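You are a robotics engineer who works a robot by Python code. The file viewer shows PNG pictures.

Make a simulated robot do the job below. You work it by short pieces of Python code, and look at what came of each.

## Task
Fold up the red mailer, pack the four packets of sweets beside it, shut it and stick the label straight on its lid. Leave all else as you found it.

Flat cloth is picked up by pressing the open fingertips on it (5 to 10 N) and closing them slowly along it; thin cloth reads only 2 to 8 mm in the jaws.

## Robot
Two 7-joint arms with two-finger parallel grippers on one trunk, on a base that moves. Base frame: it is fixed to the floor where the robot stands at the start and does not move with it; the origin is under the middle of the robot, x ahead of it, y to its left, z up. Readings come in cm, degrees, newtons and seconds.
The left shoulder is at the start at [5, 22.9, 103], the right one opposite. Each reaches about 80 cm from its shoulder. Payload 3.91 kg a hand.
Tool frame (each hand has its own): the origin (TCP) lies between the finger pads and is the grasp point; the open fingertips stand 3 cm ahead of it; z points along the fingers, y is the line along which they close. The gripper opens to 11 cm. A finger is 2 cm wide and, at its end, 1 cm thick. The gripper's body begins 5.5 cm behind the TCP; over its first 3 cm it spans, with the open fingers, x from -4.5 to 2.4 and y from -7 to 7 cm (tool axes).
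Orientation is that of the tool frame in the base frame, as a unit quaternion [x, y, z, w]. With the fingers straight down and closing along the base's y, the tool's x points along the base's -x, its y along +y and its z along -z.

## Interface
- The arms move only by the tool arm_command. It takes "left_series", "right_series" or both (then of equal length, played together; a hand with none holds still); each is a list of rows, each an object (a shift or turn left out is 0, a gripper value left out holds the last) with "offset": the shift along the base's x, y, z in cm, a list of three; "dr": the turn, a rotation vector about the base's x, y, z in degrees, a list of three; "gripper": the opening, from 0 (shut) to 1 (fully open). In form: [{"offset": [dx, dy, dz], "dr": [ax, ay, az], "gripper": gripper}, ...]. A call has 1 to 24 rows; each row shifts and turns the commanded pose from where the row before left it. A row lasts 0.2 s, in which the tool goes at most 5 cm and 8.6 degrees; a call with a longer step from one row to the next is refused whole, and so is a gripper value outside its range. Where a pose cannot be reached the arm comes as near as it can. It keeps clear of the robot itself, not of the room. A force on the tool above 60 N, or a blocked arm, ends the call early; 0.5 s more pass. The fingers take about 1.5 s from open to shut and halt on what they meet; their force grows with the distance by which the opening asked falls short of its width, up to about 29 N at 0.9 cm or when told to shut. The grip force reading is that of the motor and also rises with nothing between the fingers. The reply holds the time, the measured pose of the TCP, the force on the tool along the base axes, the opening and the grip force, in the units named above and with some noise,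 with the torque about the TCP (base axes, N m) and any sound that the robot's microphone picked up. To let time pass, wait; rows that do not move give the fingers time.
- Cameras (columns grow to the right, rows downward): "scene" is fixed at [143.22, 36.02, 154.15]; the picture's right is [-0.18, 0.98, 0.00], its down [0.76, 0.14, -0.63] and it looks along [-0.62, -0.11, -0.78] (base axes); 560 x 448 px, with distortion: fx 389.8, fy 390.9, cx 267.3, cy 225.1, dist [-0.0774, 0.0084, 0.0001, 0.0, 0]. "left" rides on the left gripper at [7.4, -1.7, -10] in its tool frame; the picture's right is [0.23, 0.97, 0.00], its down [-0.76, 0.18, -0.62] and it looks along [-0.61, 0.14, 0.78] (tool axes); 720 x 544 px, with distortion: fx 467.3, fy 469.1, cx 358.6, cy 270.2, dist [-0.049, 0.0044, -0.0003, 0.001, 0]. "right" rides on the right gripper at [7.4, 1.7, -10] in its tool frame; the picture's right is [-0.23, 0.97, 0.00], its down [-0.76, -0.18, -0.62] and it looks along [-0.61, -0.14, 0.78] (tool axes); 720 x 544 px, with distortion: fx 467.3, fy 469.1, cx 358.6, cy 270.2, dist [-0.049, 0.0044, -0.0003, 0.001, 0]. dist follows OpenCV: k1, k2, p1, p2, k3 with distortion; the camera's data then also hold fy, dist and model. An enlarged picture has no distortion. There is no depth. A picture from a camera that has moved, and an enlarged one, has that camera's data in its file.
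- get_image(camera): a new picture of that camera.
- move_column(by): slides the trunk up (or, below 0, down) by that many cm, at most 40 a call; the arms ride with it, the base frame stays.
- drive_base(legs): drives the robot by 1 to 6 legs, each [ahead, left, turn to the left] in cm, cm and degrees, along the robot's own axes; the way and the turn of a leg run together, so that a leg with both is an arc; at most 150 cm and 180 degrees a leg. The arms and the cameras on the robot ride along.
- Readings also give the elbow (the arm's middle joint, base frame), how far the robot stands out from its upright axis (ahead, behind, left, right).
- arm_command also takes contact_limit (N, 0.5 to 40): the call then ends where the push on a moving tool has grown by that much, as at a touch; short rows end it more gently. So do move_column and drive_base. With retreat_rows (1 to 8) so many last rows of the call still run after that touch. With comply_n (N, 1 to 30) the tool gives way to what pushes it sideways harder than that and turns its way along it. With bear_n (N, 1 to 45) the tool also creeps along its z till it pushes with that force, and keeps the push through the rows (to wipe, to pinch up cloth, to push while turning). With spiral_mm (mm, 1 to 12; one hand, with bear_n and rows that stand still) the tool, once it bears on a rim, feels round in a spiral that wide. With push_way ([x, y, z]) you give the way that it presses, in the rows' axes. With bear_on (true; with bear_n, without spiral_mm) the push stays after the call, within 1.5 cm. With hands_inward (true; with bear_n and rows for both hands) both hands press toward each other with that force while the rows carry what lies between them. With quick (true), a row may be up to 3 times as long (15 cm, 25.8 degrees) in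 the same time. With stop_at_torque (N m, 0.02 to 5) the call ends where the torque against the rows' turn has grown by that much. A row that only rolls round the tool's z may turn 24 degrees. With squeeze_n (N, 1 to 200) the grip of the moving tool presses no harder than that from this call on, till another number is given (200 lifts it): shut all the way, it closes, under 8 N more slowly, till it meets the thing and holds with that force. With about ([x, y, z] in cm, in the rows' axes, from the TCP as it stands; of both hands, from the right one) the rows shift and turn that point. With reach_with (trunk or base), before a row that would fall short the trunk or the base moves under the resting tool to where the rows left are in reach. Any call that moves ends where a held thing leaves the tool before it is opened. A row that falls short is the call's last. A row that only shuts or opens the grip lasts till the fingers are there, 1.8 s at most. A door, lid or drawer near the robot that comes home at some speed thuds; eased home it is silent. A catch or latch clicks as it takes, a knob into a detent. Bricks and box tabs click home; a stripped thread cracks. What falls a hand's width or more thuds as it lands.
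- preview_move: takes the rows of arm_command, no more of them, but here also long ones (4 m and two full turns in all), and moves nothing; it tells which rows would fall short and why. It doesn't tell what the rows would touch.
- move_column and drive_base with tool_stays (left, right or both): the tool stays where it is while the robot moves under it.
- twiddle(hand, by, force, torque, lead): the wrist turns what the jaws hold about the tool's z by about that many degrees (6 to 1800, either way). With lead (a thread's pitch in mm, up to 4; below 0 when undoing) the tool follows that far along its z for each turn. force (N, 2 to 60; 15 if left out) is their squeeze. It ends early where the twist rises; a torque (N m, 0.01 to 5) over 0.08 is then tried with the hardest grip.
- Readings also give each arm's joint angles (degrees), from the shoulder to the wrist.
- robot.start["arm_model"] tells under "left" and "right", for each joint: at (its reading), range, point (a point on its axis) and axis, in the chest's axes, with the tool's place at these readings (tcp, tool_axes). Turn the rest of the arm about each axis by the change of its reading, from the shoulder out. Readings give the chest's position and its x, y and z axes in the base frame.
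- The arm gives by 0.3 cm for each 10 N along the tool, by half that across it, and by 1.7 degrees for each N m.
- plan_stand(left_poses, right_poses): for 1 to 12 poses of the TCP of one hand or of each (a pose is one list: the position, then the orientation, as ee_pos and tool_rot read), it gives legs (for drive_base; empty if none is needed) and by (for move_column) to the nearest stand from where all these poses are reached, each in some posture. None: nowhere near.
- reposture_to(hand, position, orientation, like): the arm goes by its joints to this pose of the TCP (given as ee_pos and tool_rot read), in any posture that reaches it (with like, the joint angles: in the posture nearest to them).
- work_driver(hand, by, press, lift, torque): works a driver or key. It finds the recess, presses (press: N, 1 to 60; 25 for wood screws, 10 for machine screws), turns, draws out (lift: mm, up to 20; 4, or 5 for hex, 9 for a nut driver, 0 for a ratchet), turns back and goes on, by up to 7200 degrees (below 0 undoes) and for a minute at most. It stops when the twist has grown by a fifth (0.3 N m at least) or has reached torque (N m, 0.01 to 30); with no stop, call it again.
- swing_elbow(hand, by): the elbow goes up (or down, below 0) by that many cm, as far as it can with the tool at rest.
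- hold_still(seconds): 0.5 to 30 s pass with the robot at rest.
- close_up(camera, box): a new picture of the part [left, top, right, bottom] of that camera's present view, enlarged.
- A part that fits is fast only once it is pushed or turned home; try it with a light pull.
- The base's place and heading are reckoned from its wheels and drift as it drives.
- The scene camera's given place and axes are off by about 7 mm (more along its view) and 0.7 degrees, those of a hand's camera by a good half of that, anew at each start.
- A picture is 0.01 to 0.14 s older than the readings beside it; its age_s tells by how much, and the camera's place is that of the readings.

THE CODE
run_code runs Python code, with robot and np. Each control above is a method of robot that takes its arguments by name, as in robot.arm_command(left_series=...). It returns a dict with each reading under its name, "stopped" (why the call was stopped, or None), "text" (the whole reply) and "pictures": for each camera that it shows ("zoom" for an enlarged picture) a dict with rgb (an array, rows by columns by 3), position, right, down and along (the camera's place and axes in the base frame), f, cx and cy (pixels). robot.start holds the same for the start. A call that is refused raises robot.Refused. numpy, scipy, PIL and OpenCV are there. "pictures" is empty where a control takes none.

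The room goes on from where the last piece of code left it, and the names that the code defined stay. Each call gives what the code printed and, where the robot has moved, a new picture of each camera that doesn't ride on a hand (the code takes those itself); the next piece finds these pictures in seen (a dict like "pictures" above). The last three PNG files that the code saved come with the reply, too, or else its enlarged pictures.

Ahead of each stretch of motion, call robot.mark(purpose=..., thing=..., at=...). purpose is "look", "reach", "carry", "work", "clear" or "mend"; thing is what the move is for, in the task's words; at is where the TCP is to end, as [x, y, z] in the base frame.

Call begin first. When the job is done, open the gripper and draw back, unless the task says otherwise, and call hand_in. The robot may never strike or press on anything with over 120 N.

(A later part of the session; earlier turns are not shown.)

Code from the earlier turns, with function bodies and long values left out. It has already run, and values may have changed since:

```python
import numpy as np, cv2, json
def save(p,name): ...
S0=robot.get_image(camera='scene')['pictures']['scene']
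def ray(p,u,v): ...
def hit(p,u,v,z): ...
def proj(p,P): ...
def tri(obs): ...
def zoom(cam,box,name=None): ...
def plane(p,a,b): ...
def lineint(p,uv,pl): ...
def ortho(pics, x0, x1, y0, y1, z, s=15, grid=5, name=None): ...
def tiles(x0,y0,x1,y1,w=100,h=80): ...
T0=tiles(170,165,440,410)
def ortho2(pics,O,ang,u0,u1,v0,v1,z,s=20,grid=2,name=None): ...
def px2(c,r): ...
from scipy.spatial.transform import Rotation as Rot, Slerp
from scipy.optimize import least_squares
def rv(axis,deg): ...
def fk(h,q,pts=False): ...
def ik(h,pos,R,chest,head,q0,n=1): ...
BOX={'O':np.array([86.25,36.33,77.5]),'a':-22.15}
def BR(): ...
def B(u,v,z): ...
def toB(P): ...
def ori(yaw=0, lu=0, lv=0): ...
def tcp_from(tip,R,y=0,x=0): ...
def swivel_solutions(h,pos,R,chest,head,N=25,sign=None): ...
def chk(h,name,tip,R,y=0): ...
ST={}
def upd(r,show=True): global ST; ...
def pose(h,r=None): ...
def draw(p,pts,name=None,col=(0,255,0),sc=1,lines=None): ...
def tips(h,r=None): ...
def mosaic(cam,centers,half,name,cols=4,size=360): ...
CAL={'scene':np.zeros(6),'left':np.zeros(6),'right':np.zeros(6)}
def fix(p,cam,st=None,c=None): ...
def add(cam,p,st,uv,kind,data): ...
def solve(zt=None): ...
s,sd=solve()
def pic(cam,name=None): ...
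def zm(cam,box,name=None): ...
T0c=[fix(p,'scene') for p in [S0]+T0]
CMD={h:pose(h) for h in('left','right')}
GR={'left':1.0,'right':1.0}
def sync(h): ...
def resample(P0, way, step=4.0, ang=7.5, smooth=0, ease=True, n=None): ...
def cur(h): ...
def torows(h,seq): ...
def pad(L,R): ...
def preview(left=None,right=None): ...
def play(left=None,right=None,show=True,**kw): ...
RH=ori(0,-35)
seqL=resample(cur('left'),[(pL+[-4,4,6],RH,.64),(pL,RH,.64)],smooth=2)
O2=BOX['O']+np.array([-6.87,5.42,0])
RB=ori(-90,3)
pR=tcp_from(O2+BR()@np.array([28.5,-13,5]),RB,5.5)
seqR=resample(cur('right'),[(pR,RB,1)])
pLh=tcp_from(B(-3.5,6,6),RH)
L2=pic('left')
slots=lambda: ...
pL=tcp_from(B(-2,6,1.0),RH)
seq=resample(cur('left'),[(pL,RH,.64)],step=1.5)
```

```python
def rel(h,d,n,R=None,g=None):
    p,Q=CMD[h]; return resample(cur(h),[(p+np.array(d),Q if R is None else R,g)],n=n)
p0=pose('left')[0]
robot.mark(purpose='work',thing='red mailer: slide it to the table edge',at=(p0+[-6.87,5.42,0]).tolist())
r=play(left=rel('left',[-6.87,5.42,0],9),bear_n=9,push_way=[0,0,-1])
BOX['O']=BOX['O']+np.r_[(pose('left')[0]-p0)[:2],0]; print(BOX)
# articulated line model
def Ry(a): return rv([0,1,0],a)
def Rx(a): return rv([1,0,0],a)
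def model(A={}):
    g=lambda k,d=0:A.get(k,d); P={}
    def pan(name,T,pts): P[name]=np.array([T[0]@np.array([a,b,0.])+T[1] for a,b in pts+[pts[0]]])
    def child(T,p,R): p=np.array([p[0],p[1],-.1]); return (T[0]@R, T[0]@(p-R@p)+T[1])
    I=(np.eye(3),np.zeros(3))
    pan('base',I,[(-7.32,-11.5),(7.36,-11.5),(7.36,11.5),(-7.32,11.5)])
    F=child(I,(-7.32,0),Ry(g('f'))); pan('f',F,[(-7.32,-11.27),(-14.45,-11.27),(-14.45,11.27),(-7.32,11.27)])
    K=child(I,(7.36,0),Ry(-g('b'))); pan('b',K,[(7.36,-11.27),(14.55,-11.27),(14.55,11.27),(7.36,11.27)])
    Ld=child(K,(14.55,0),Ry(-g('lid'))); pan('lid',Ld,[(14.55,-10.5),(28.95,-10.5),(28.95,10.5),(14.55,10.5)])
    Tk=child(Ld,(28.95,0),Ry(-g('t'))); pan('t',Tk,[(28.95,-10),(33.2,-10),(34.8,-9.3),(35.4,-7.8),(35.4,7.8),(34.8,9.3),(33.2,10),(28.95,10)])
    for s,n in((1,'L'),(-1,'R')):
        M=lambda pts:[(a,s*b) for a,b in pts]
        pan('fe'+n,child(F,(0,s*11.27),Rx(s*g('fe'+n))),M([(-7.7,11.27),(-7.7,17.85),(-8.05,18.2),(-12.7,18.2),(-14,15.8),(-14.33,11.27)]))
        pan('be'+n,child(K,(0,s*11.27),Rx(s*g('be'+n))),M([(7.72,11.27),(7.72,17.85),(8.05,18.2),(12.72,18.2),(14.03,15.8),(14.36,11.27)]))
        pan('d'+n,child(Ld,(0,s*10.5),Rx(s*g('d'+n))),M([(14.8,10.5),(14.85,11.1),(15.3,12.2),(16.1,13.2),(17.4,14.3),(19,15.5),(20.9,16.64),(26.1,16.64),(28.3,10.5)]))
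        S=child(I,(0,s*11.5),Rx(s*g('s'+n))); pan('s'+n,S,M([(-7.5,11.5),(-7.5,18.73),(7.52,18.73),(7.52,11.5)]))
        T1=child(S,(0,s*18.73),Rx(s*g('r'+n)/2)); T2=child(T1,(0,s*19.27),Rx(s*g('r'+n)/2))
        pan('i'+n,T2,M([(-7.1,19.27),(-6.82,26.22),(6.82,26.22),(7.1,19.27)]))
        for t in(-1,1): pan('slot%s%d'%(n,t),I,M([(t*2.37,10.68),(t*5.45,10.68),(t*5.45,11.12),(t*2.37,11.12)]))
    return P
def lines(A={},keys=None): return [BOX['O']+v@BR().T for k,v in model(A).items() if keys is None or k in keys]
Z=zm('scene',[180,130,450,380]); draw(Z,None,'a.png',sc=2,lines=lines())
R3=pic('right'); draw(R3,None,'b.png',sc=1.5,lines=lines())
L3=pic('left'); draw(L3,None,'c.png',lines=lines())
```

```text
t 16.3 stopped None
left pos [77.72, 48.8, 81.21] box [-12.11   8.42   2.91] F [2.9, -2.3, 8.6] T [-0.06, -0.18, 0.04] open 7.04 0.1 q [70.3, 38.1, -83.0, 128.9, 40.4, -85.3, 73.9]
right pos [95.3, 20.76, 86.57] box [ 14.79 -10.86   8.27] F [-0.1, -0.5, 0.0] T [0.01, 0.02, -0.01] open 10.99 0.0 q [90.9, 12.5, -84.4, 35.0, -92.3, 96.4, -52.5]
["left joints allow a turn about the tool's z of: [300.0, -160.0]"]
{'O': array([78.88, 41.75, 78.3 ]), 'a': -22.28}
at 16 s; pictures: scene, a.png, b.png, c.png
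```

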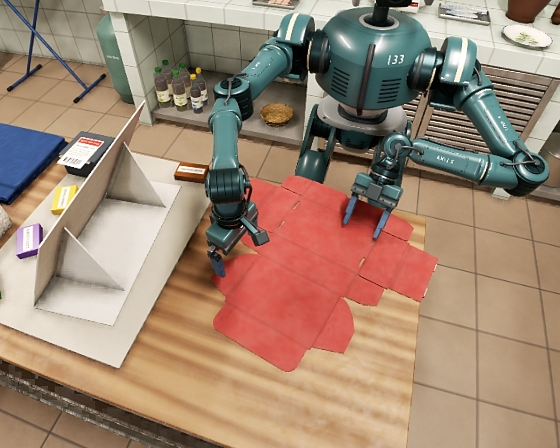

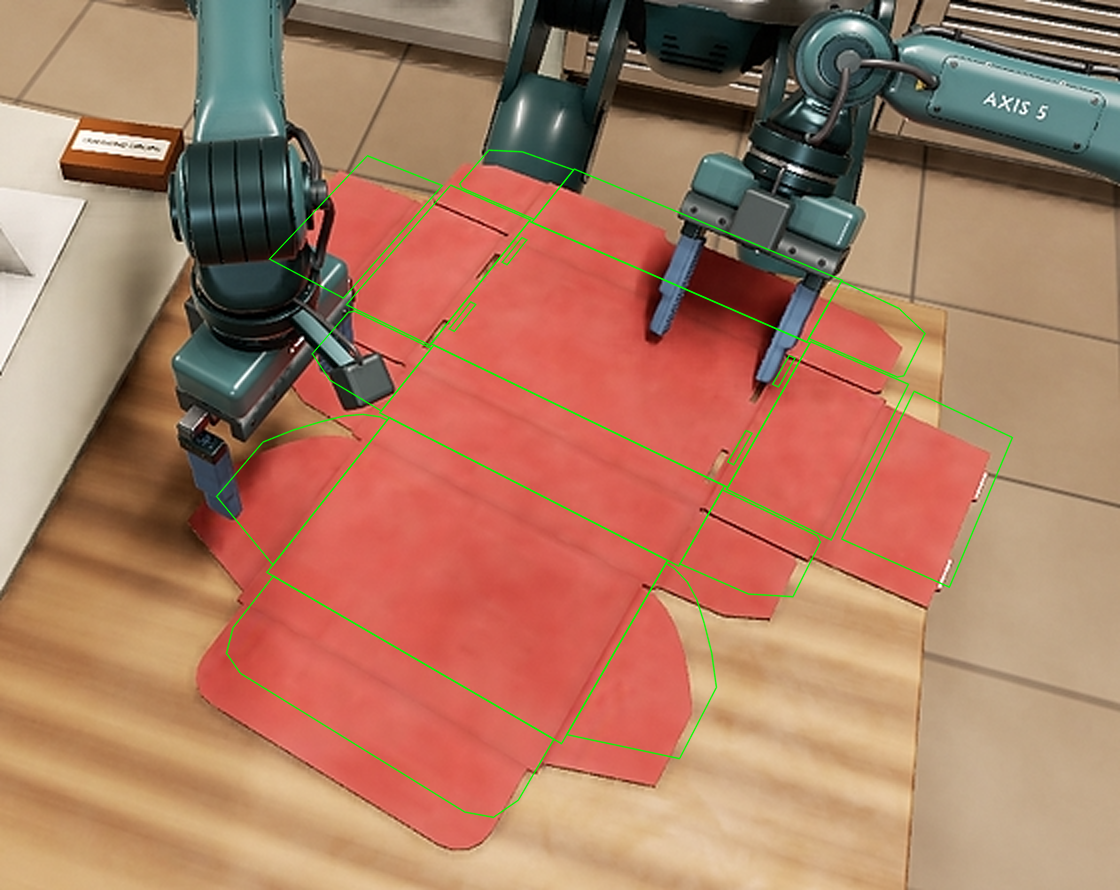

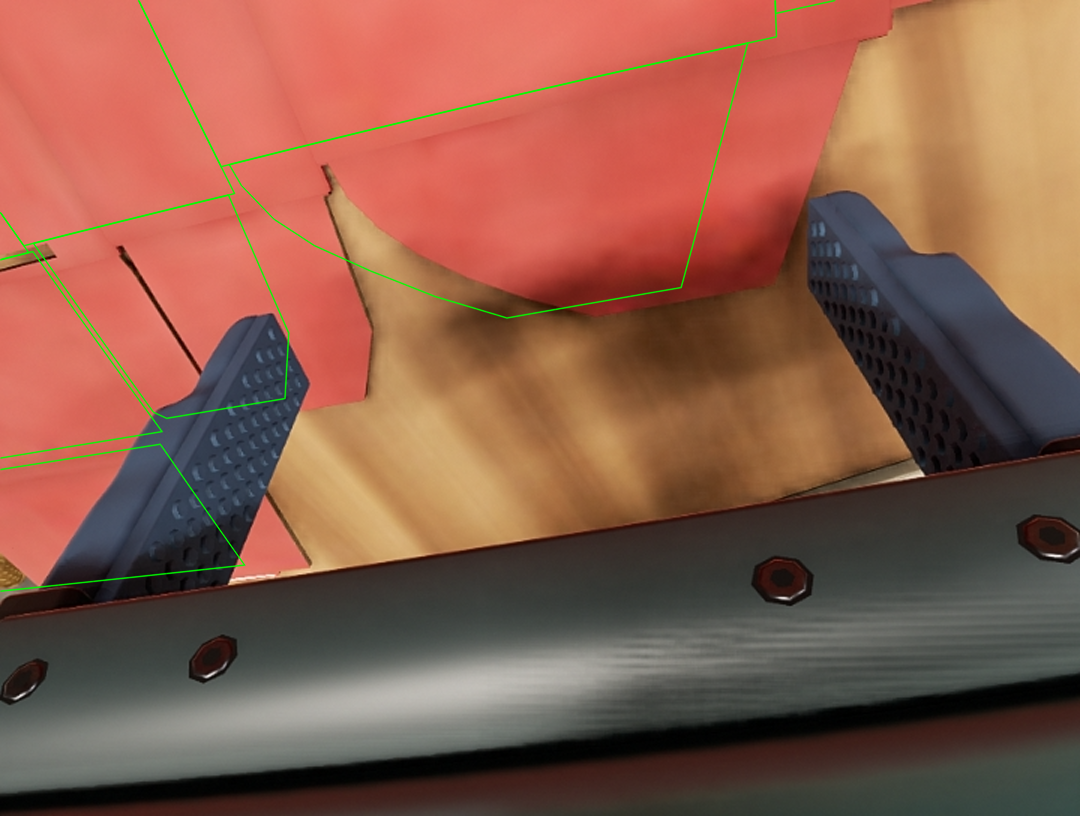

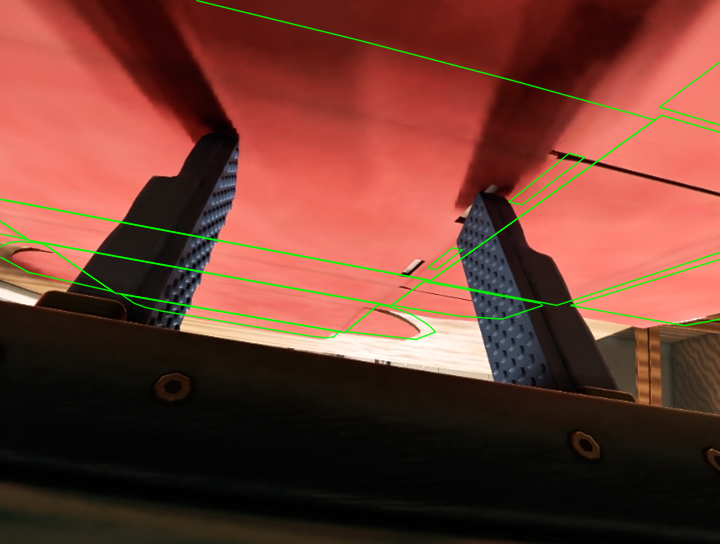

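```python
def frames(A={}):
    g=lambda k,d=0:A.get(k,d); T={}
    def child(T,p,R): p=np.array([p[0],p[1],-.1]); return (T[0]@R, T[0]@(p-R@p)+T[1])
    I=T['base']=(np.eye(3),np.zeros(3))
    F=T['f']=child(I,(-7.32,0),Ry(g('f'))); K=T['b']=child(I,(7.36,0),Ry(-g('b')))
    Ld=T['lid']=child(K,(14.55,0),Ry(-g('lid'))); T['t']=child(Ld,(28.95,0),Ry(-g('t')))
    for s,n in((1,'L'),(-1,'R')):
        T['fe'+n]=child(F,(0,s*11.27),Rx(s*g('fe'+n))); T['be'+n]=child(K,(0,s*11.27),Rx(s*g('be'+n)))
        T['d'+n]=child(Ld,(0,s*10.5),Rx(s*g('d'+n))); S=T['s'+n]=child(I,(0,s*11.5),Rx(s*g('s'+n)))
        T1=child(S,(0,s*18.73),Rx(s*g('r'+n)/2)); T['i'+n]=child(T1,(0,s*19.27),Rx(s*g('r'+n)/2))
    return T
ANG={}
def fitpts(obs,free,apply=True):
    # obs: (pic,(u,v),panel,(a,b[,c])); free: names among x,y,a and the angles
    def unpack(x):
        A=dict(ANG);O=BOX['O'].copy();a=BOX['a']
        for k,val in zip(free,x):
            if k=='x':O[0]=val
            elif k=='y':O[1]=val
            elif k=='z':O[2]=val
            elif k=='a':a=val
            else:A[k]=val
        return A,O,a
    def f(x):
        A,O,a=unpack(x);T=frames(A);R=rv([0,0,1],a);res=[]
        for p,uv,k,P in obs:
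            P=np.r_[P,0][:3]; W=O+R@(T[k][0]@P+T[k][1]); res+=list((proj(p,W)[0]-uv)*((W-p['position'])@p['along'])/p['f'])
        return np.array(res)
    x0=[BOX['O']['xyz'.index(k)] if k in('x','y','z') else BOX['a'] if k=='a' else ANG.get(k,0) for k in free]
    s=least_squares(f,np.array(x0,float)); print(dict(zip(free,s.x.round(2))),'res',np.linalg.norm(s.fun.reshape(-1,2),axis=1).round(2))
    if apply:
        A,O,a=unpack(s.x); ANG.update(A); BOX['O']=O; BOX['a']=a
h2=lambda u,v,sc=2:np.array([(u+.5)/sc-.5,(v+.5)/sc-.5])
fitpts([(Z,h2(989,454),'iL',(-6.82,26.22)),(Z,h2(927,604),'iL',(6.82,26.22)),(Z,h2(655,784),'dL',(26.1,16.64)),(Z,h2(190,522),'dR',(26.1,-16.64)),(Z,h2(770,617),'beL',(12.72,18.2)),
 (R3,h2(774,285,1.5),'dR',(26.1,-16.64)),(R3,h2(858,41,1.5),'dR',(28.3,-10.5)),(R3,h2(366,400,1.5),'beR',(12.72,-18.2))],['x','y','a'])
draw(Z,None,'a.png',sc=2,lines=lines()); draw(R3,None,'b.png',sc=1.5,lines=lines())
print(np.array([toB(t) for t in tips('left')]))
TE=[np.array([85.73,36.42,78.1])+rv([0,0,1],-22.28)@np.array([u,v,0]) for u,v in((-10.1,-31),(-20,9.6),(12.2,31),(-20,22.4))]
print([toB(t) for t in TE])
```

```text
{'x': np.float64(80.77), 'y': np.float64(40.1), 'a': np.float64(-21.5)} res [0.16 0.1  0.07 0.24 0.02 0.02 0.07 0.1 ]
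[[-5.14  3.44 -0.11]
 [-3.51  3.42  1.06]
 [-3.53  2.42  1.06]
 [-5.15  2.44 -0.11]
 [-5.04 10.48 -0.11]
 [-3.42 10.46  1.06]
 [-3.4  11.46  1.06]
 [-5.03 11.48 -0.11]]
[array([ -4.56, -32.47,  -0.2 ]), array([-13.9 ,   8.26,  -0.2 ]), array([18.58, 29.22, -0.2 ]), array([-13.73,  21.06,  -0.2 ])]
at 16 s; pictures: a.png, b.png
```

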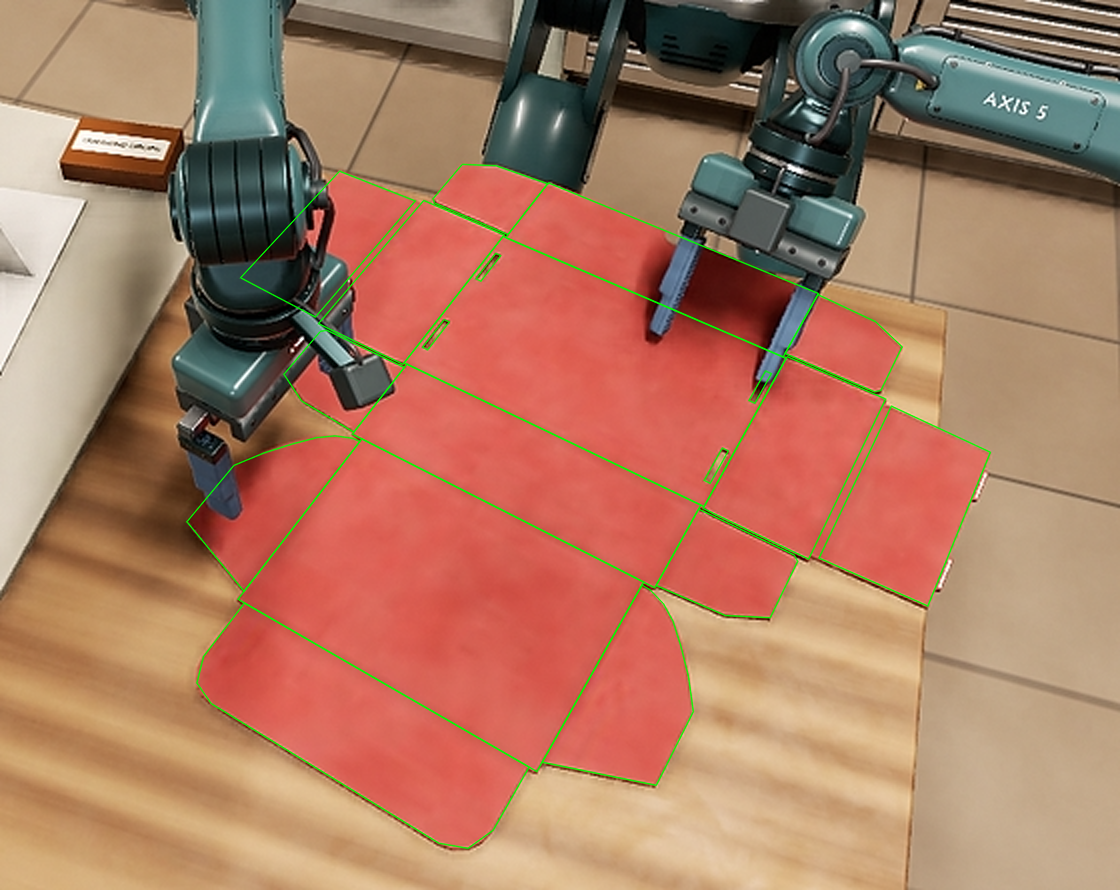

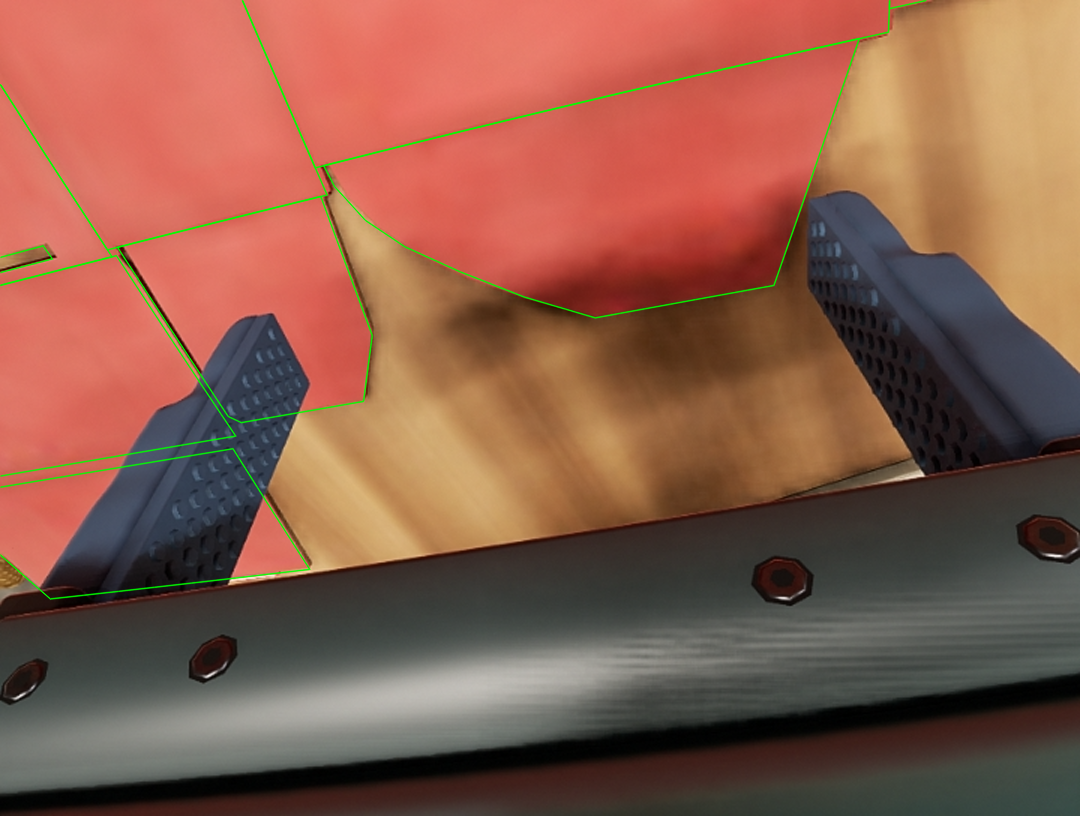

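```python
F=[];Pp=[];Pr=[]
for i in range(8):
    r=robot.get_image(camera='left')
    if 'left_force' in r: F.append(r['left_force']+r['left_ft_torque']);Pp.append(r['left_ee_pos']);Pr.append(r['right_ee_pos'])
print(r['text']); 
if F: print(np.mean(F,0),np.std(F,0),np.mean(Pp,0),np.std(Pp,0),np.mean(Pr,0),np.std(Pr,0))
Za=zm('left',[420,120,620,270],'a.png')
Zb=zm('scene',[335,200,415,264],'b.png')
```

```text
taken
at 16 s; pictures: a.png, b.png
```

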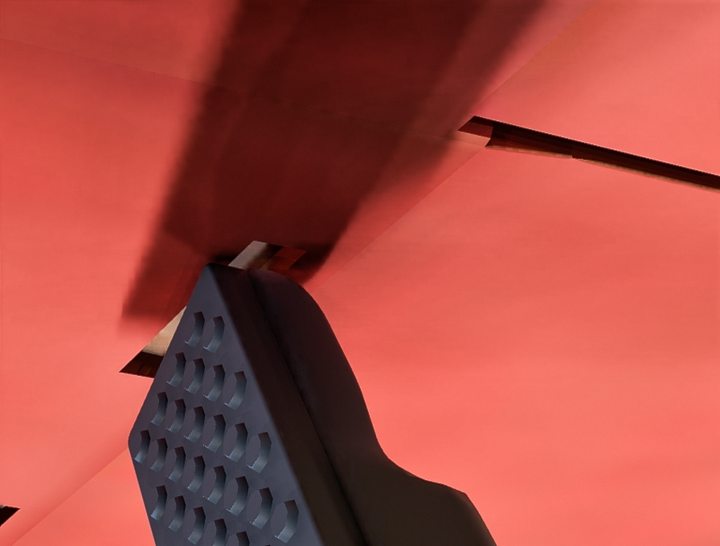

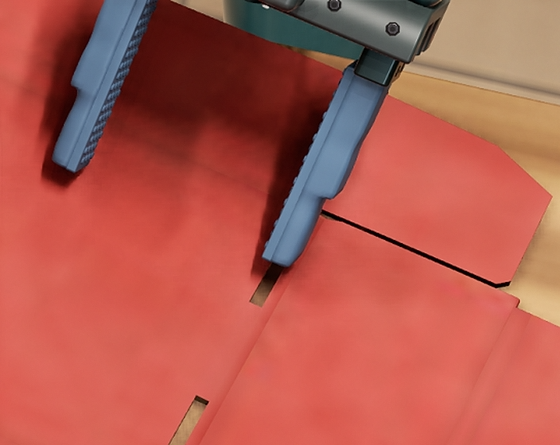

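```python
def still(h,n=3): return [(CMD[h][0],CMD[h][1],None)]*n
robot.mark(purpose='work',thing='red mailer: hold the base down',at=pose('left')[0].tolist())
r=play(left=still('left',4),bear_n=25,push_way=[0,0,-1],bear_on=True)
def back_pose(th,c,ramp=2.2,below=0.0,out=0.0,op=11.0):
    t=np.radians(th); r=20.33-c
    C=np.array([7.36+r*np.cos(t),-12.2,-.1+r*np.sin(t)])
    x=np.array([.337*np.cos(t),.9415,.337*np.sin(t)]); x/=np.linalg.norm(x)
    y=np.array([x[1],-x[0],0]); y/=np.linalg.norm(y); z=np.cross(x,y)
    R=rv(x,ramp)@np.c_[x,y,z]
    tip=C+R@np.array([0,out,below])
    R=BR()@R
    return tcp_from(B(*tip),R,op/2),R,op/11
p,R,g=back_pose(0,0,below=-.5,out=.5)
print(toB(p),BR().T@R,[toB(p+R@np.array([0,y,3])) for y in(5.5,-5.5)])
seq=resample(cur('right'),[(p+[0,0,1.5],R,1),(p,R,1)],step=1.6)
preview(right=seq+[back_pose(t,.4) for t in range(5,116,10)])
```

```text
t 17.3 stopped None
left pos [77.68, 48.81, 81.16] box [-6.07  6.97  2.86] F [1.0, 0.2, 24.4] T [-0.05, -0.29, -0.01] open 7.04 0.1 q [69.8, 38.3, -83.1, 129.2, 39.0, -85.0, 74.2]
right pos [95.23, 20.77, 86.61] box [ 20.54 -12.69   8.31] F [0.6, 0.2, -0.4] T [0.0, 0.0, 0.0] open 10.99 0.1 q [90.9, 12.5, -84.4, 35.0, -92.3, 96.3, -52.5]
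["left joints allow a turn about the tool's z of: [300.0, -160.0]"]
[ 23.11 -10.56   3.59] [[ 0.34  0.94 -0.04]
 [ 0.94 -0.34  0.01]
 [ 0.   -0.04 -1.  ]] [array([ 28.18, -12.37,   0.38]), array([17.83, -8.67,  0.8 ])]
preview: right hand would fall short: row 3, 4 (row 3: the arm is stretched; short by 0.5 cm and 2.0 degrees; another posture of the arm reaches the last pose; with reach_with the robot looks for a place from which the rows are in reach)
at 17 s; pictures: scene
```

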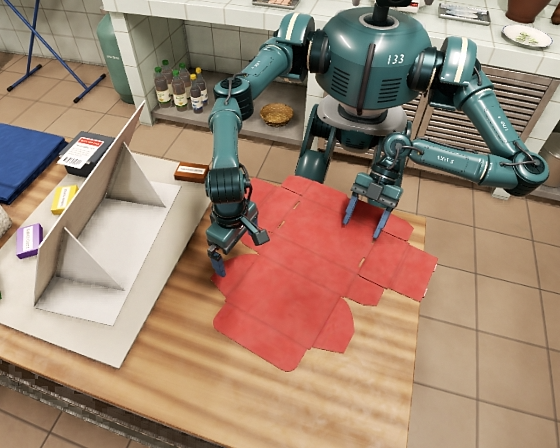

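```python
sync('left'); RH=ori(0,-33)
pL=tcp_from(B(0.2,5.6,.75),RH)
robot.mark(purpose='mend',thing='red mailer: draw it closer after the slip',at=(pL+[-3.1,.4,-.2]).tolist())
p0=CMD['left'][0]
play(left=resample(cur('left'),[(p0+[0.3,-.1,1.0],RH),(pL+[0,0,.7],RH),(pL,RH)],step=1.8),show=False)
r=play(left=still('left',3),bear_n=12,push_way=[0,0,-1]); p0=pose('left')[0]
r=play(left=rel('left',[-3.1,.4,0],10),bear_n=12,push_way=[0,0,-1])
BOX['O']=BOX['O']+np.r_[(pose('left')[0]-p0)[:2],0]; print(BOX)
Z=zm('scene',[180,130,450,380]); draw(Z,None,'a.png',sc=2,lines=lines())
R3=pic('right'); draw(R3,None,'b.png',sc=1.5,lines=lines())
```

```text
t 19.5 stopped None
left pos [81.41, 45.89, 81.43] box [-1.53  5.62  3.13] F [-4.4, 4.9, 11.9] T [0.0, 0.08, -0.04] open 7.1 0.2 q [71.9, 31.2, -80.8, 116.7, 46.3, -84.9, 68.9]
right pos [95.27, 20.68, 86.55] box [ 20.61 -12.76   8.25] F [-0.7, 0.3, 0.3] T [0.0, 0.02, 0.03] open 10.99 0.0 q [90.9, 12.5, -84.4, 35.0, -92.3, 96.4, -52.5]
["left joints allow a turn about the tool's z of: [280.0, -160.0]"]
t 21.8 stopped None
left pos [78.94, 46.11, 81.26] box [-3.91  4.92  2.96] F [4.3, -0.5, 11.6] T [-0.12, -0.25, 0.08] open 7.1 0.1 q [70.7, 31.8, -81.2, 122.3, 44.0, -87.8, 72.9]
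right pos [95.15, 20.74, 86.55] box [ 20.47 -12.75   8.25] F [0.0, 0.9, -0.7] T [0.05, 0.03, -0.01] open 10.99 0.0 q [90.9, 12.5, -84.4, 35.0, -92.3, 96.4, -52.5]
["left joints allow a turn about the tool's z of: [290.0, -160.0]"]
{'O': array([78.3 , 40.32, 78.3 ]), 'a': np.float64(-21.499540453939485)}
at 22 s; pictures: scene, a.png, b.png
```

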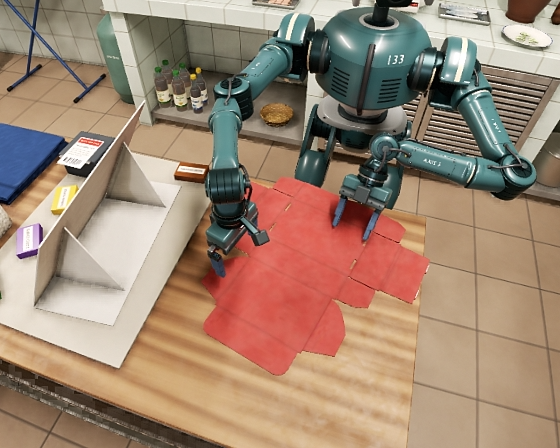

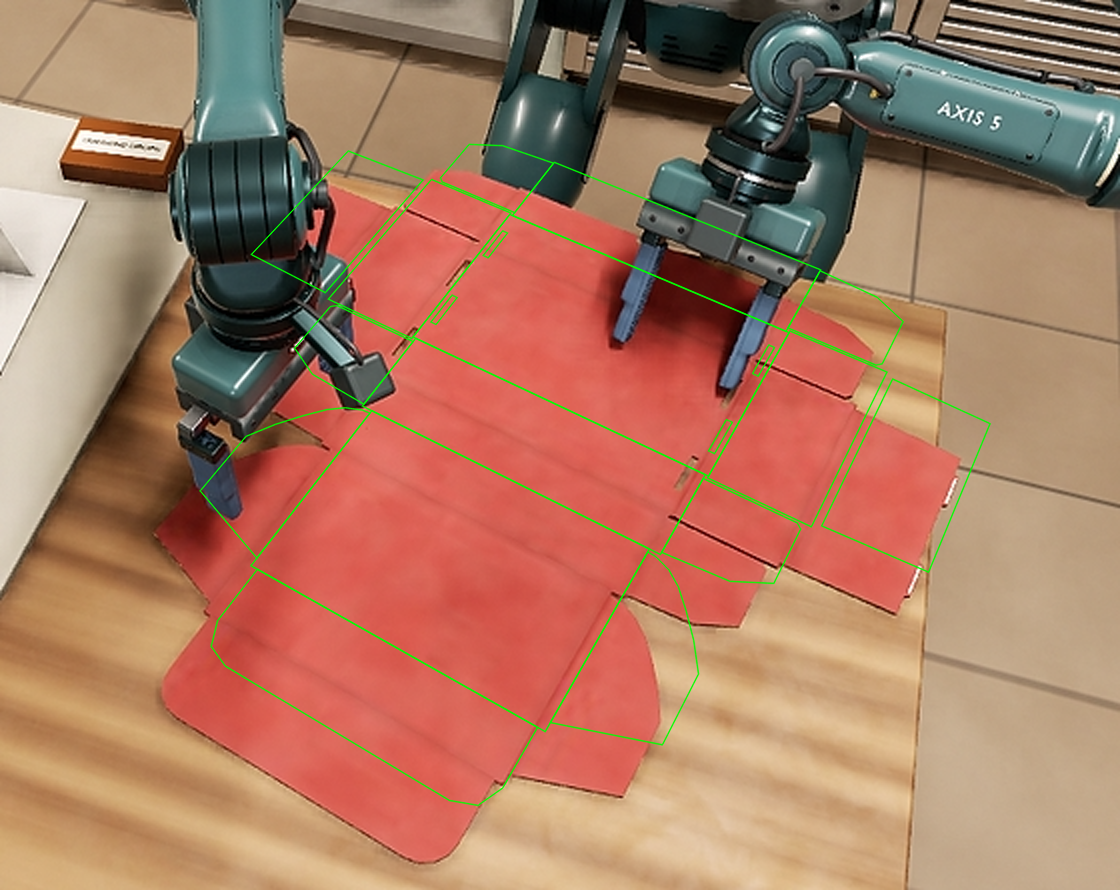

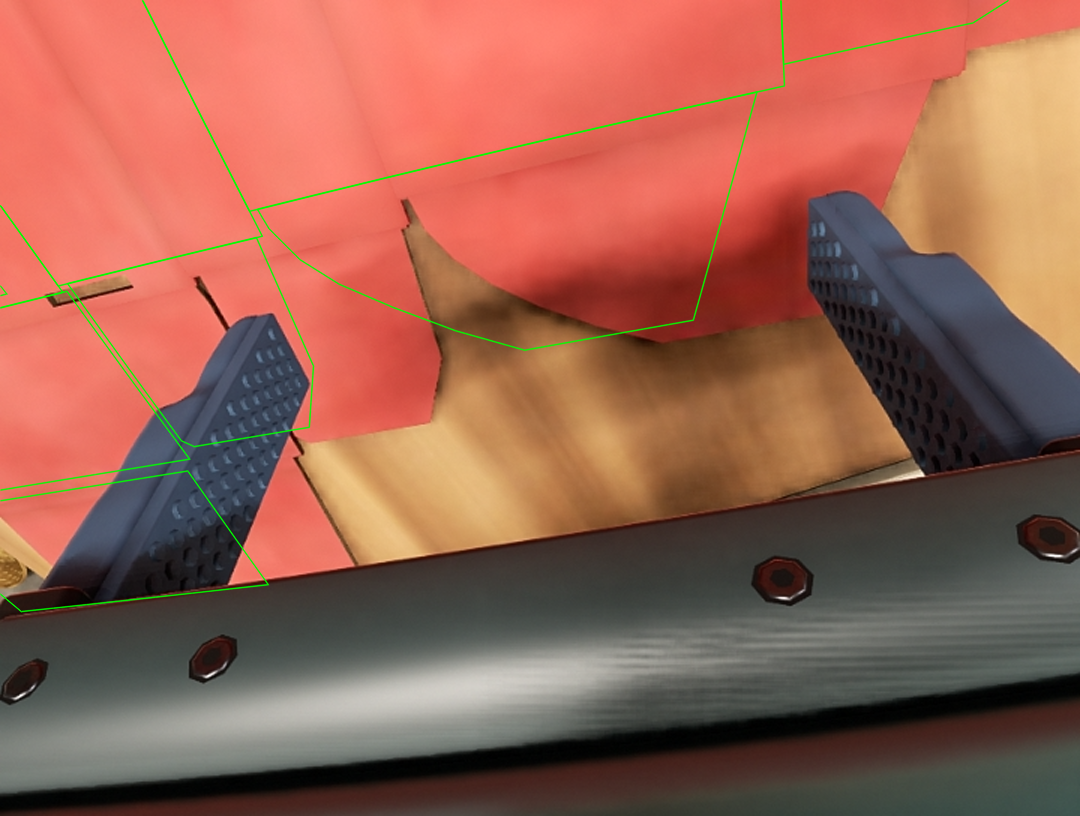

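```python
fitpts([(Z,h2(959,459),'iL',(-6.82,26.22)),(Z,h2(896,612),'iL',(6.82,26.22)),(Z,h2(623,795),'dL',(26.1,16.64)),(Z,h2(154,533),'dR',(26.1,-16.64)),(Z,h2(739,625),'beL',(12.72,18.2)),
 (R3,h2(933,81,1.5),'dR',(28.3,-10.5)),(R3,h2(432,423,1.5),'beR',(12.72,-18.2))],['x','y','a'])
print(np.array([toB(t) for t in tips('left')])); print([toB(t) for t in TE])
```

```text
{'x': np.float64(81.79), 'y': np.float64(38.05), 'a': np.float64(-21.04)} res [0.15 0.04 0.05 0.08 0.05 0.06 0.1 ]
[[-4.8   2.94 -0.1 ]
 [-3.11  2.94  0.97]
 [-3.12  1.94  0.97]
 [-4.8   1.94 -0.1 ]
 [-4.77 10.04 -0.11]
 [-3.09 10.04  0.96]
 [-3.08 11.04  0.96]
 [-4.77 11.04 -0.11]]
[array([ -6.51, -30.88,  -0.2 ]), array([-15.53,   9.92,  -0.2 ]), array([17.13, 30.62, -0.2 ]), array([-15.25,  22.72,  -0.2 ])]
at 22 s; pictures: none, as the robot has not moved
```

```python
p0=pose('left')[0]; d=np.array([-4.1,3.3,0])
robot.mark(purpose='mend',thing='red mailer: draw it to the table edge',at=(p0+d).tolist())
r=play(left=rel('left',d,14),bear_n=12,push_way=[0,0,-1])
BOX['O']=BOX['O']+np.r_[(pose('left')[0]-p0)[:2],0]; print(BOX)
Z=zm('scene',[180,130,450,380]); draw(Z,None,'a.png',sc=2,lines=lines())
R3=pic('right'); draw(R3,None,'b.png',sc=1.5,lines=lines())
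```

```text
t 25.1 stopped None
left pos [74.67, 49.22, 81.23] box [-10.66   7.87   2.93] F [2.0, -3.4, 11.8] T [-0.04, -0.25, -0.15] open 7.05 0.2 q [68.5, 37.6, -81.4, 133.6, 42.6, -91.2, 76.7]
right pos [95.14, 20.72, 86.54] box [ 18.68 -11.38   8.24] F [0.4, -0.2, -1.0] T [-0.02, 0.0, 0.02] open 10.99 0.2 q [90.9, 12.5, -84.4, 35.0, -92.3, 96.4, -52.5]
["left joints allow a turn about the tool's z of: [300.0, -140.0]"]
{'O': array([77.52, 41.16, 78.3 ]), 'a': np.float64(-21.03586335415173)}
at 25 s; pictures: scene, a.png, b.png
```

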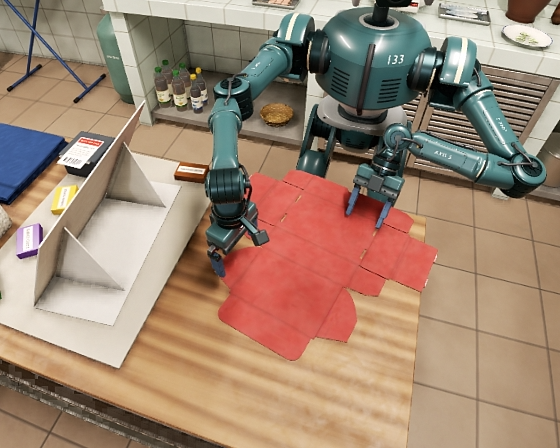

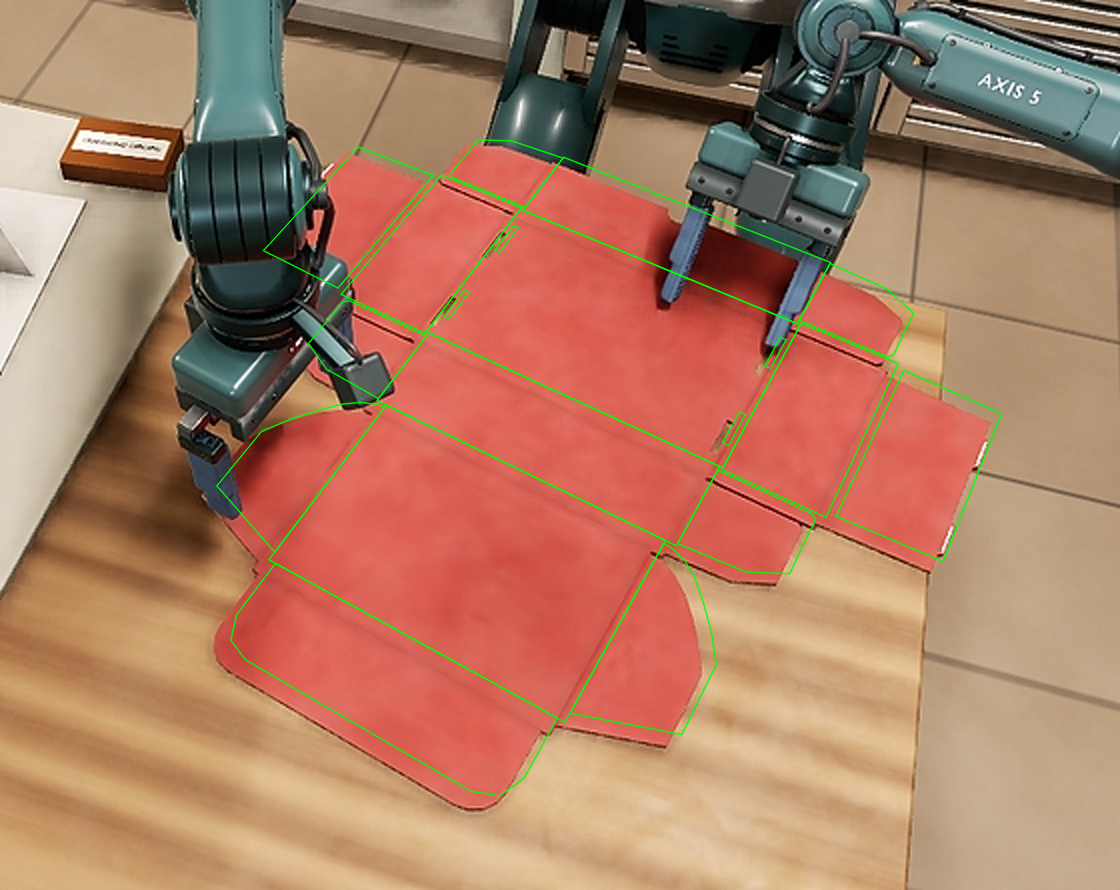

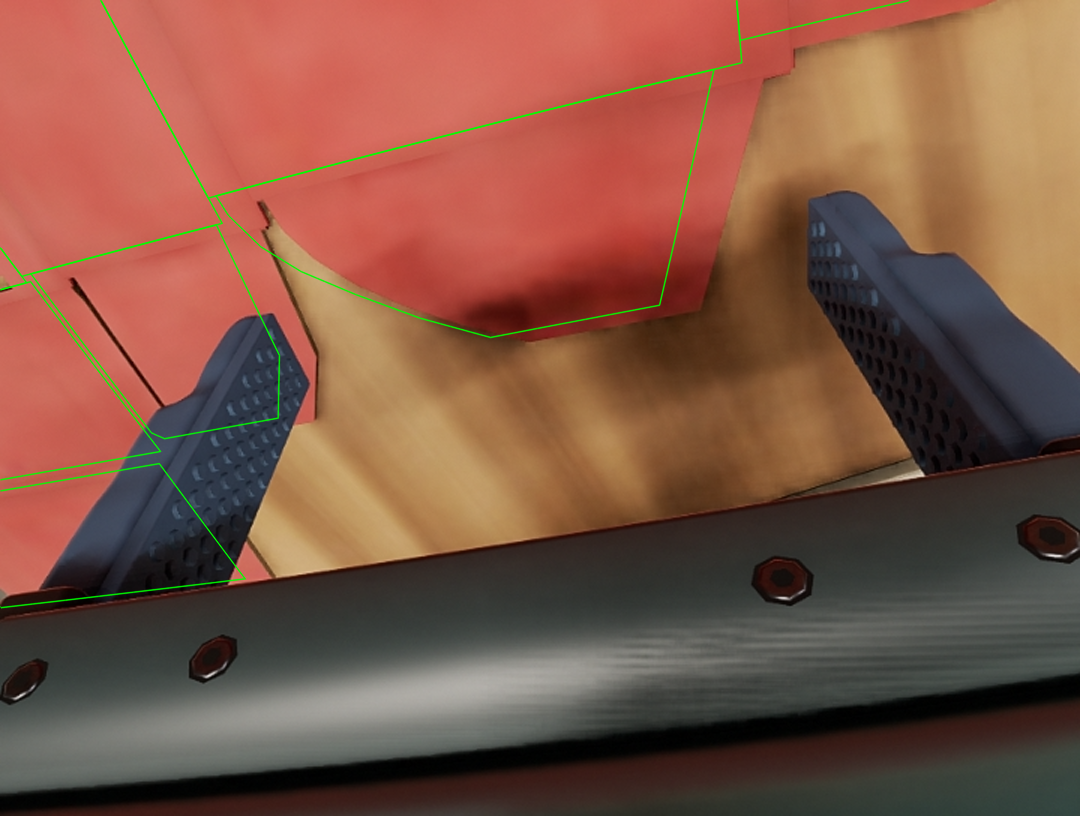

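```python
fitpts([(Z,h2(990,423),'iL',(-6.82,26.22)),(Z,h2(931,569),'iL',(6.82,26.22)),(Z,h2(667,745),'dL',(26.1,16.64)),(Z,h2(777,583),'beL',(12.72,18.2)),(Z,h2(353,153),'iR',(-6.82,-26.22)),
 (R3,h2(764,79,1.5),'dR',(28.3,-10.5)),(R3,h2(702,310,1.5),'dR',(26.1,-16.64)),(R3,h2(316,421,1.5),'beR',(12.72,-18.2))],['x','y','a'])
print(np.array([toB(t) for t in tips('left')])); print([toB(t) for t in TE])
draw(R3,None,'b.png',sc=1.5,lines=lines())
p,R,g=back_pose(0,0,below=-.5,out=.5)
seq=resample(cur('right'),[(p+[0,0,1.5],R,1),(p,R,1)],step=1.6)
preview(right=seq+[back_pose(t,.4) for t in range(5,116,10)])
```

```text
{'x': np.float64(78.41), 'y': np.float64(40.44), 'a': np.float64(-21.19)} res [0.1  0.19 0.08 0.06 0.45 0.1  0.16 0.22]
[[-5.92  3.31 -0.14]
 [-4.24  3.3   0.93]
 [-4.24  2.3   0.93]
 [-5.93  2.31 -0.14]
 [-5.87 10.36 -0.14]
 [-4.19 10.35  0.93]
 [-4.18 11.35  0.94]
 [-5.87 11.36 -0.14]]
[array([ -2.41, -31.9 ,  -0.2 ]), array([-11.54,   8.88,  -0.2 ]), array([21.07, 29.66, -0.2 ]), array([-11.29,  21.68,  -0.2 ])]
preview: every row is in reach
at 25 s; pictures: scene, b.png
```

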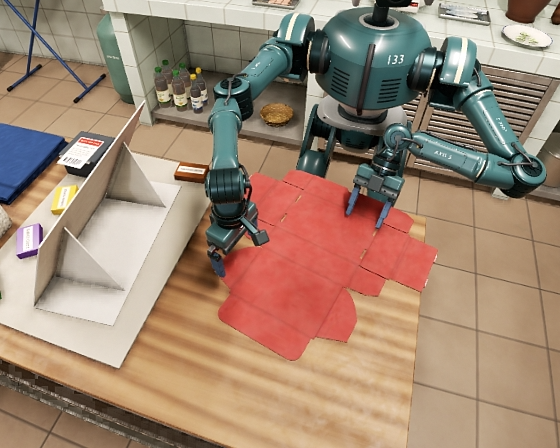

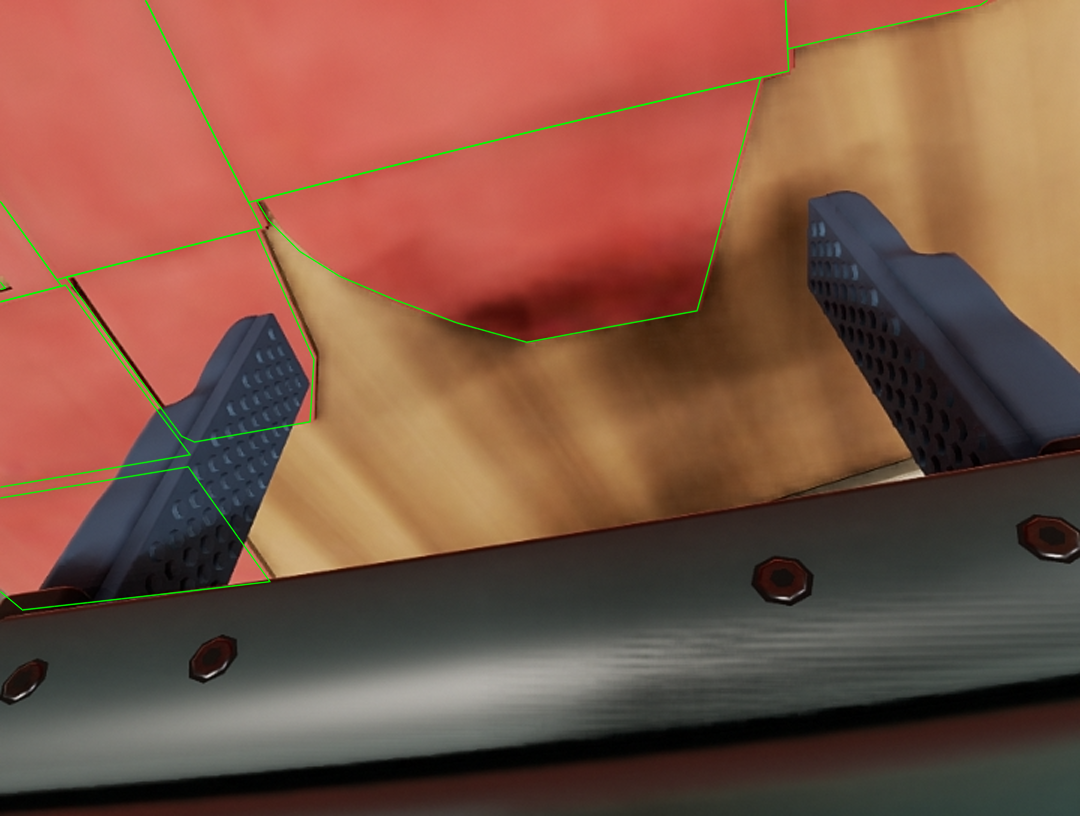

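```python
RH=ori(0,-30)
pL=tcp_from(B(-0.4,5.6,1.0),RH)
p0=pose('left')[0]+np.array([-.1,.1,-.35]); CMD['left']=(p0,pose('left')[1]); R0_=CMD['left'][1]
sL=[(p0+[0,0,1.0],R0_,None),(p0+[.2,0,1.9],R0_,None)]+resample((p0+[.2,0,1.9],R0_,.64),[(pL+[0,0,1.0],RH),(pL,RH)],n=5)
sync('right')
p,R,g=back_pose(0,0,below=-.55,out=.55)
sR=resample(cur('right'),[(p+[0,0,1.5],R,1),(p,R,1)],n=7)
robot.mark(purpose='reach',thing='red mailer: base and lid flap edge',at=p.tolist())
play(sL,sR)
robot.mark(purpose='work',thing='red mailer: hold the base down',at=(pL-[0,0,.5]).tolist())
r=play(left=still('left',3),bear_n=26,push_way=[0,0,-1],bear_on=True)
print(np.array([toB(t) for t in tips('left')])); print(np.array([toB(t) for t in tips('right')]))
R3=pic('right'); draw(R3,tips('right'),'b.png',sc=1.5,lines=lines())
```

```text
t 27.0 stopped None
left pos [78.43, 46.45, 81.95] box [-2.16  5.61  3.65] F [0.1, 0.3, -0.7] T [-0.03, 0.0, 0.03] open 7.04 0.1 q [70.7, 31.2, -78.7, 121.6, 48.7, -90.6, 71.5]
right pos [96.35, 22.19, 81.98] box [ 23.32 -10.53   3.68] F [-0.1, 0.2, -0.5] T [0.02, 0.01, -0.02] open 10.99 0.0 q [87.0, 8.1, -85.3, 29.0, -93.6, 91.0, -36.1]
["left joints allow a turn about the tool's z of: [280.0, -140.0]", "right joints allow a turn about the tool's z of: [200.0, -130.0]"]
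  err left [-0.26  0.01  0.05] [0.  1.  0.3]
  err right [0.16 0.05 0.04] [-0.4 -0.   0.3]
t 28.0 stopped None
left pos [78.42, 46.39, 81.32] box [-2.14  5.56  3.02] F [-2.3, 4.5, 23.6] T [0.09, -0.09, -0.03] open 7.04 0.1 q [69.7, 31.4, -79.2, 121.8, 46.6, -89.8, 71.7]
right pos [96.27, 22.33, 82.05] box [ 23.2  -10.43   3.75] F [0.4, 0.0, 0.5] T [0.0, 0.0, 0.0] open 10.99 0.0 q [87.0, 8.0, -85.3, 28.7, -93.6, 90.9, -36.3]
["left joints allow a turn about the tool's z of: [290.0, -160.0]"]
[[-1.5   2.04 -0.08]
 [ 0.24  2.05  0.92]
 [ 0.24  1.05  0.92]
 [-1.49  1.04 -0.08]
 [-1.54  9.08 -0.08]
 [ 0.2   9.09  0.91]
 [ 0.19 10.09  0.91]
 [-1.54 10.08 -0.08]]
[[ 18.24  -7.63   0.95]
 [ 17.58  -9.52   0.96]
 [ 16.63  -9.19   0.99]
 [ 17.3   -7.3    0.99]
 [ 28.6  -11.28   0.55]
 [ 27.94 -13.16   0.55]
 [ 28.88 -13.5    0.52]
 [ 29.54 -11.61   0.51]]
at 28 s; pictures: scene, b.png
```

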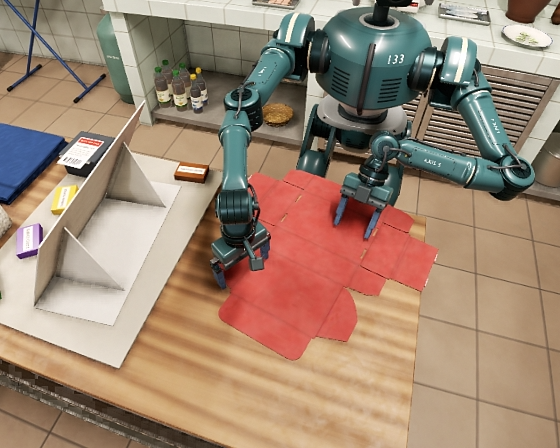

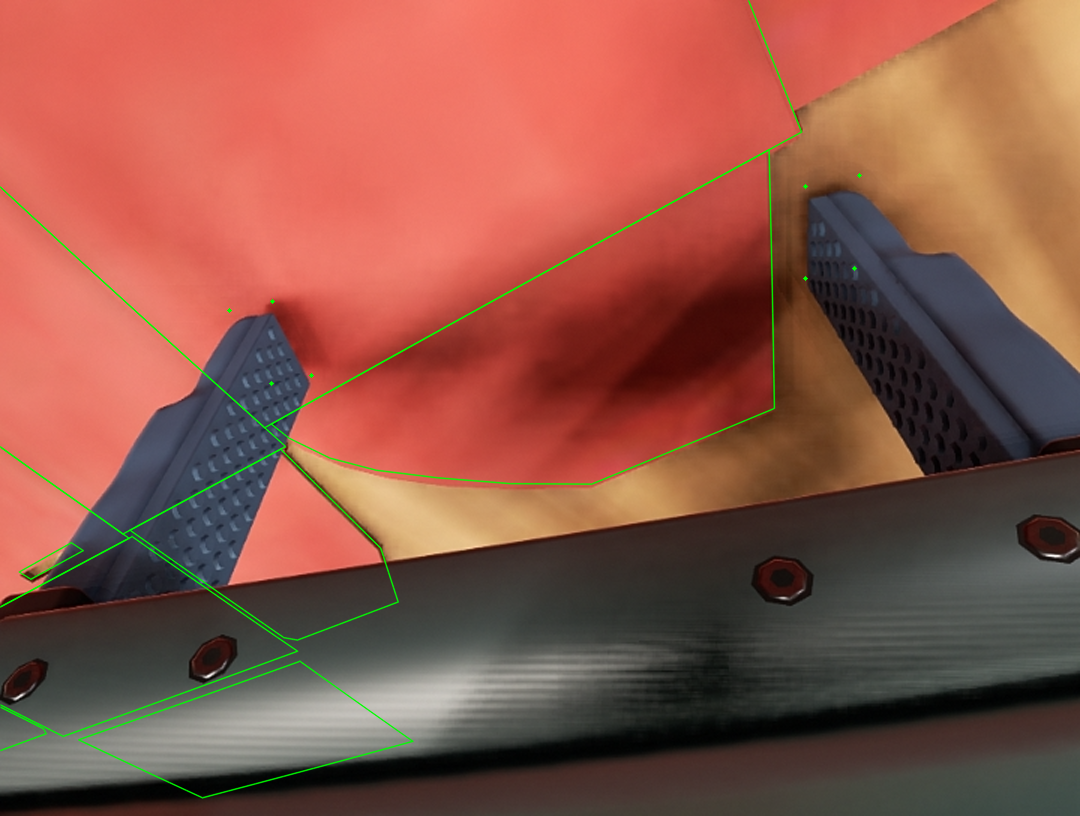

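```python
def Fb(h): return BR().T@np.array(ST[h+'_force'])
def tipsB(h): return np.array([toB(t) for t in tips(h)])
p,R=CMD['right']; yv=R[:,1].copy(); yv[2]=0; yv/=np.linalg.norm(yv)
robot.mark(purpose='reach',thing='red mailer: edge of the lid flap',at=(p-yv*.65-[0,0,.7]).tolist())
play(right=rel('right',-yv*.2+[0,0,-.55],2),show=False)
r=play(right=still('right',3),bear_n=2,push_way=[0,0,-1]); print(tipsB('right')[4:6],Fb('right'))
r=play(right=rel('right',-yv*.6,8),contact_limit=4); print(tipsB('right')[4:6],Fb('right'),Fb('left'))
Za=zm('right',[440,70,640,220],'a.png')
```

```text
t 30.1 stopped None
left pos [78.41, 46.39, 81.31] box [-2.15  5.55  3.01] F [-2.0, 4.6, 27.6] T [0.14, -0.12, -0.03] open 7.04 0.0 q [69.6, 31.5, -79.3, 121.9, 46.3, -89.8, 71.8]
right pos [96.16, 22.39, 81.3] box [ 23.07 -10.41   3.  ] F [-1.2, -0.2, 1.6] T [-0.09, -0.08, -0.06] open 10.99 0.1 q [86.2, 8.3, -85.4, 29.8, -93.8, 90.1, -35.6]
["right joints allow a turn about the tool's z of: [200.0, -130.0]"]
[[ 28.49 -11.25  -0.19]
 [ 27.83 -13.14  -0.18]] [-1.05 -0.62  1.6 ]
t 32.3 stopped stopped in row 8 (right hand): the force on the tool changed by as much as was asked; the commanded pose now lies on the row's line, as far along as the tool got
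left pos [78.41, 46.39, 81.31] box [-2.15  5.55  3.01] F [-1.6, 4.9, 27.3] T [0.09, -0.1, -0.02] open 7.04 0.1 q [69.6, 31.5, -79.2, 121.9, 46.3, -89.8, 71.8]
right pos [95.9, 22.63, 81.21] box [ 22.74 -10.28   2.91] F [0.7, -0.4, 1.0] T [-0.05, -0.09, 0.02] open 10.99 0.2 q [85.9, 10.4, -85.4, 34.4, -94.0, 89.5, -33.0]
["right joints allow a turn about the tool's z of: [200.0, -130.0]", "stopped in row 8 (right hand): the force on the tool changed by as much as was asked; the commanded pose now lies on the row's line, as far along as the tool got"]
[[ 28.19 -11.12  -0.23]
 [ 27.52 -13.    -0.24]] [ 0.8  -0.12  1.  ] [-3.26  3.99 27.3 ]
at 32 s; pictures: scene, a.png
```

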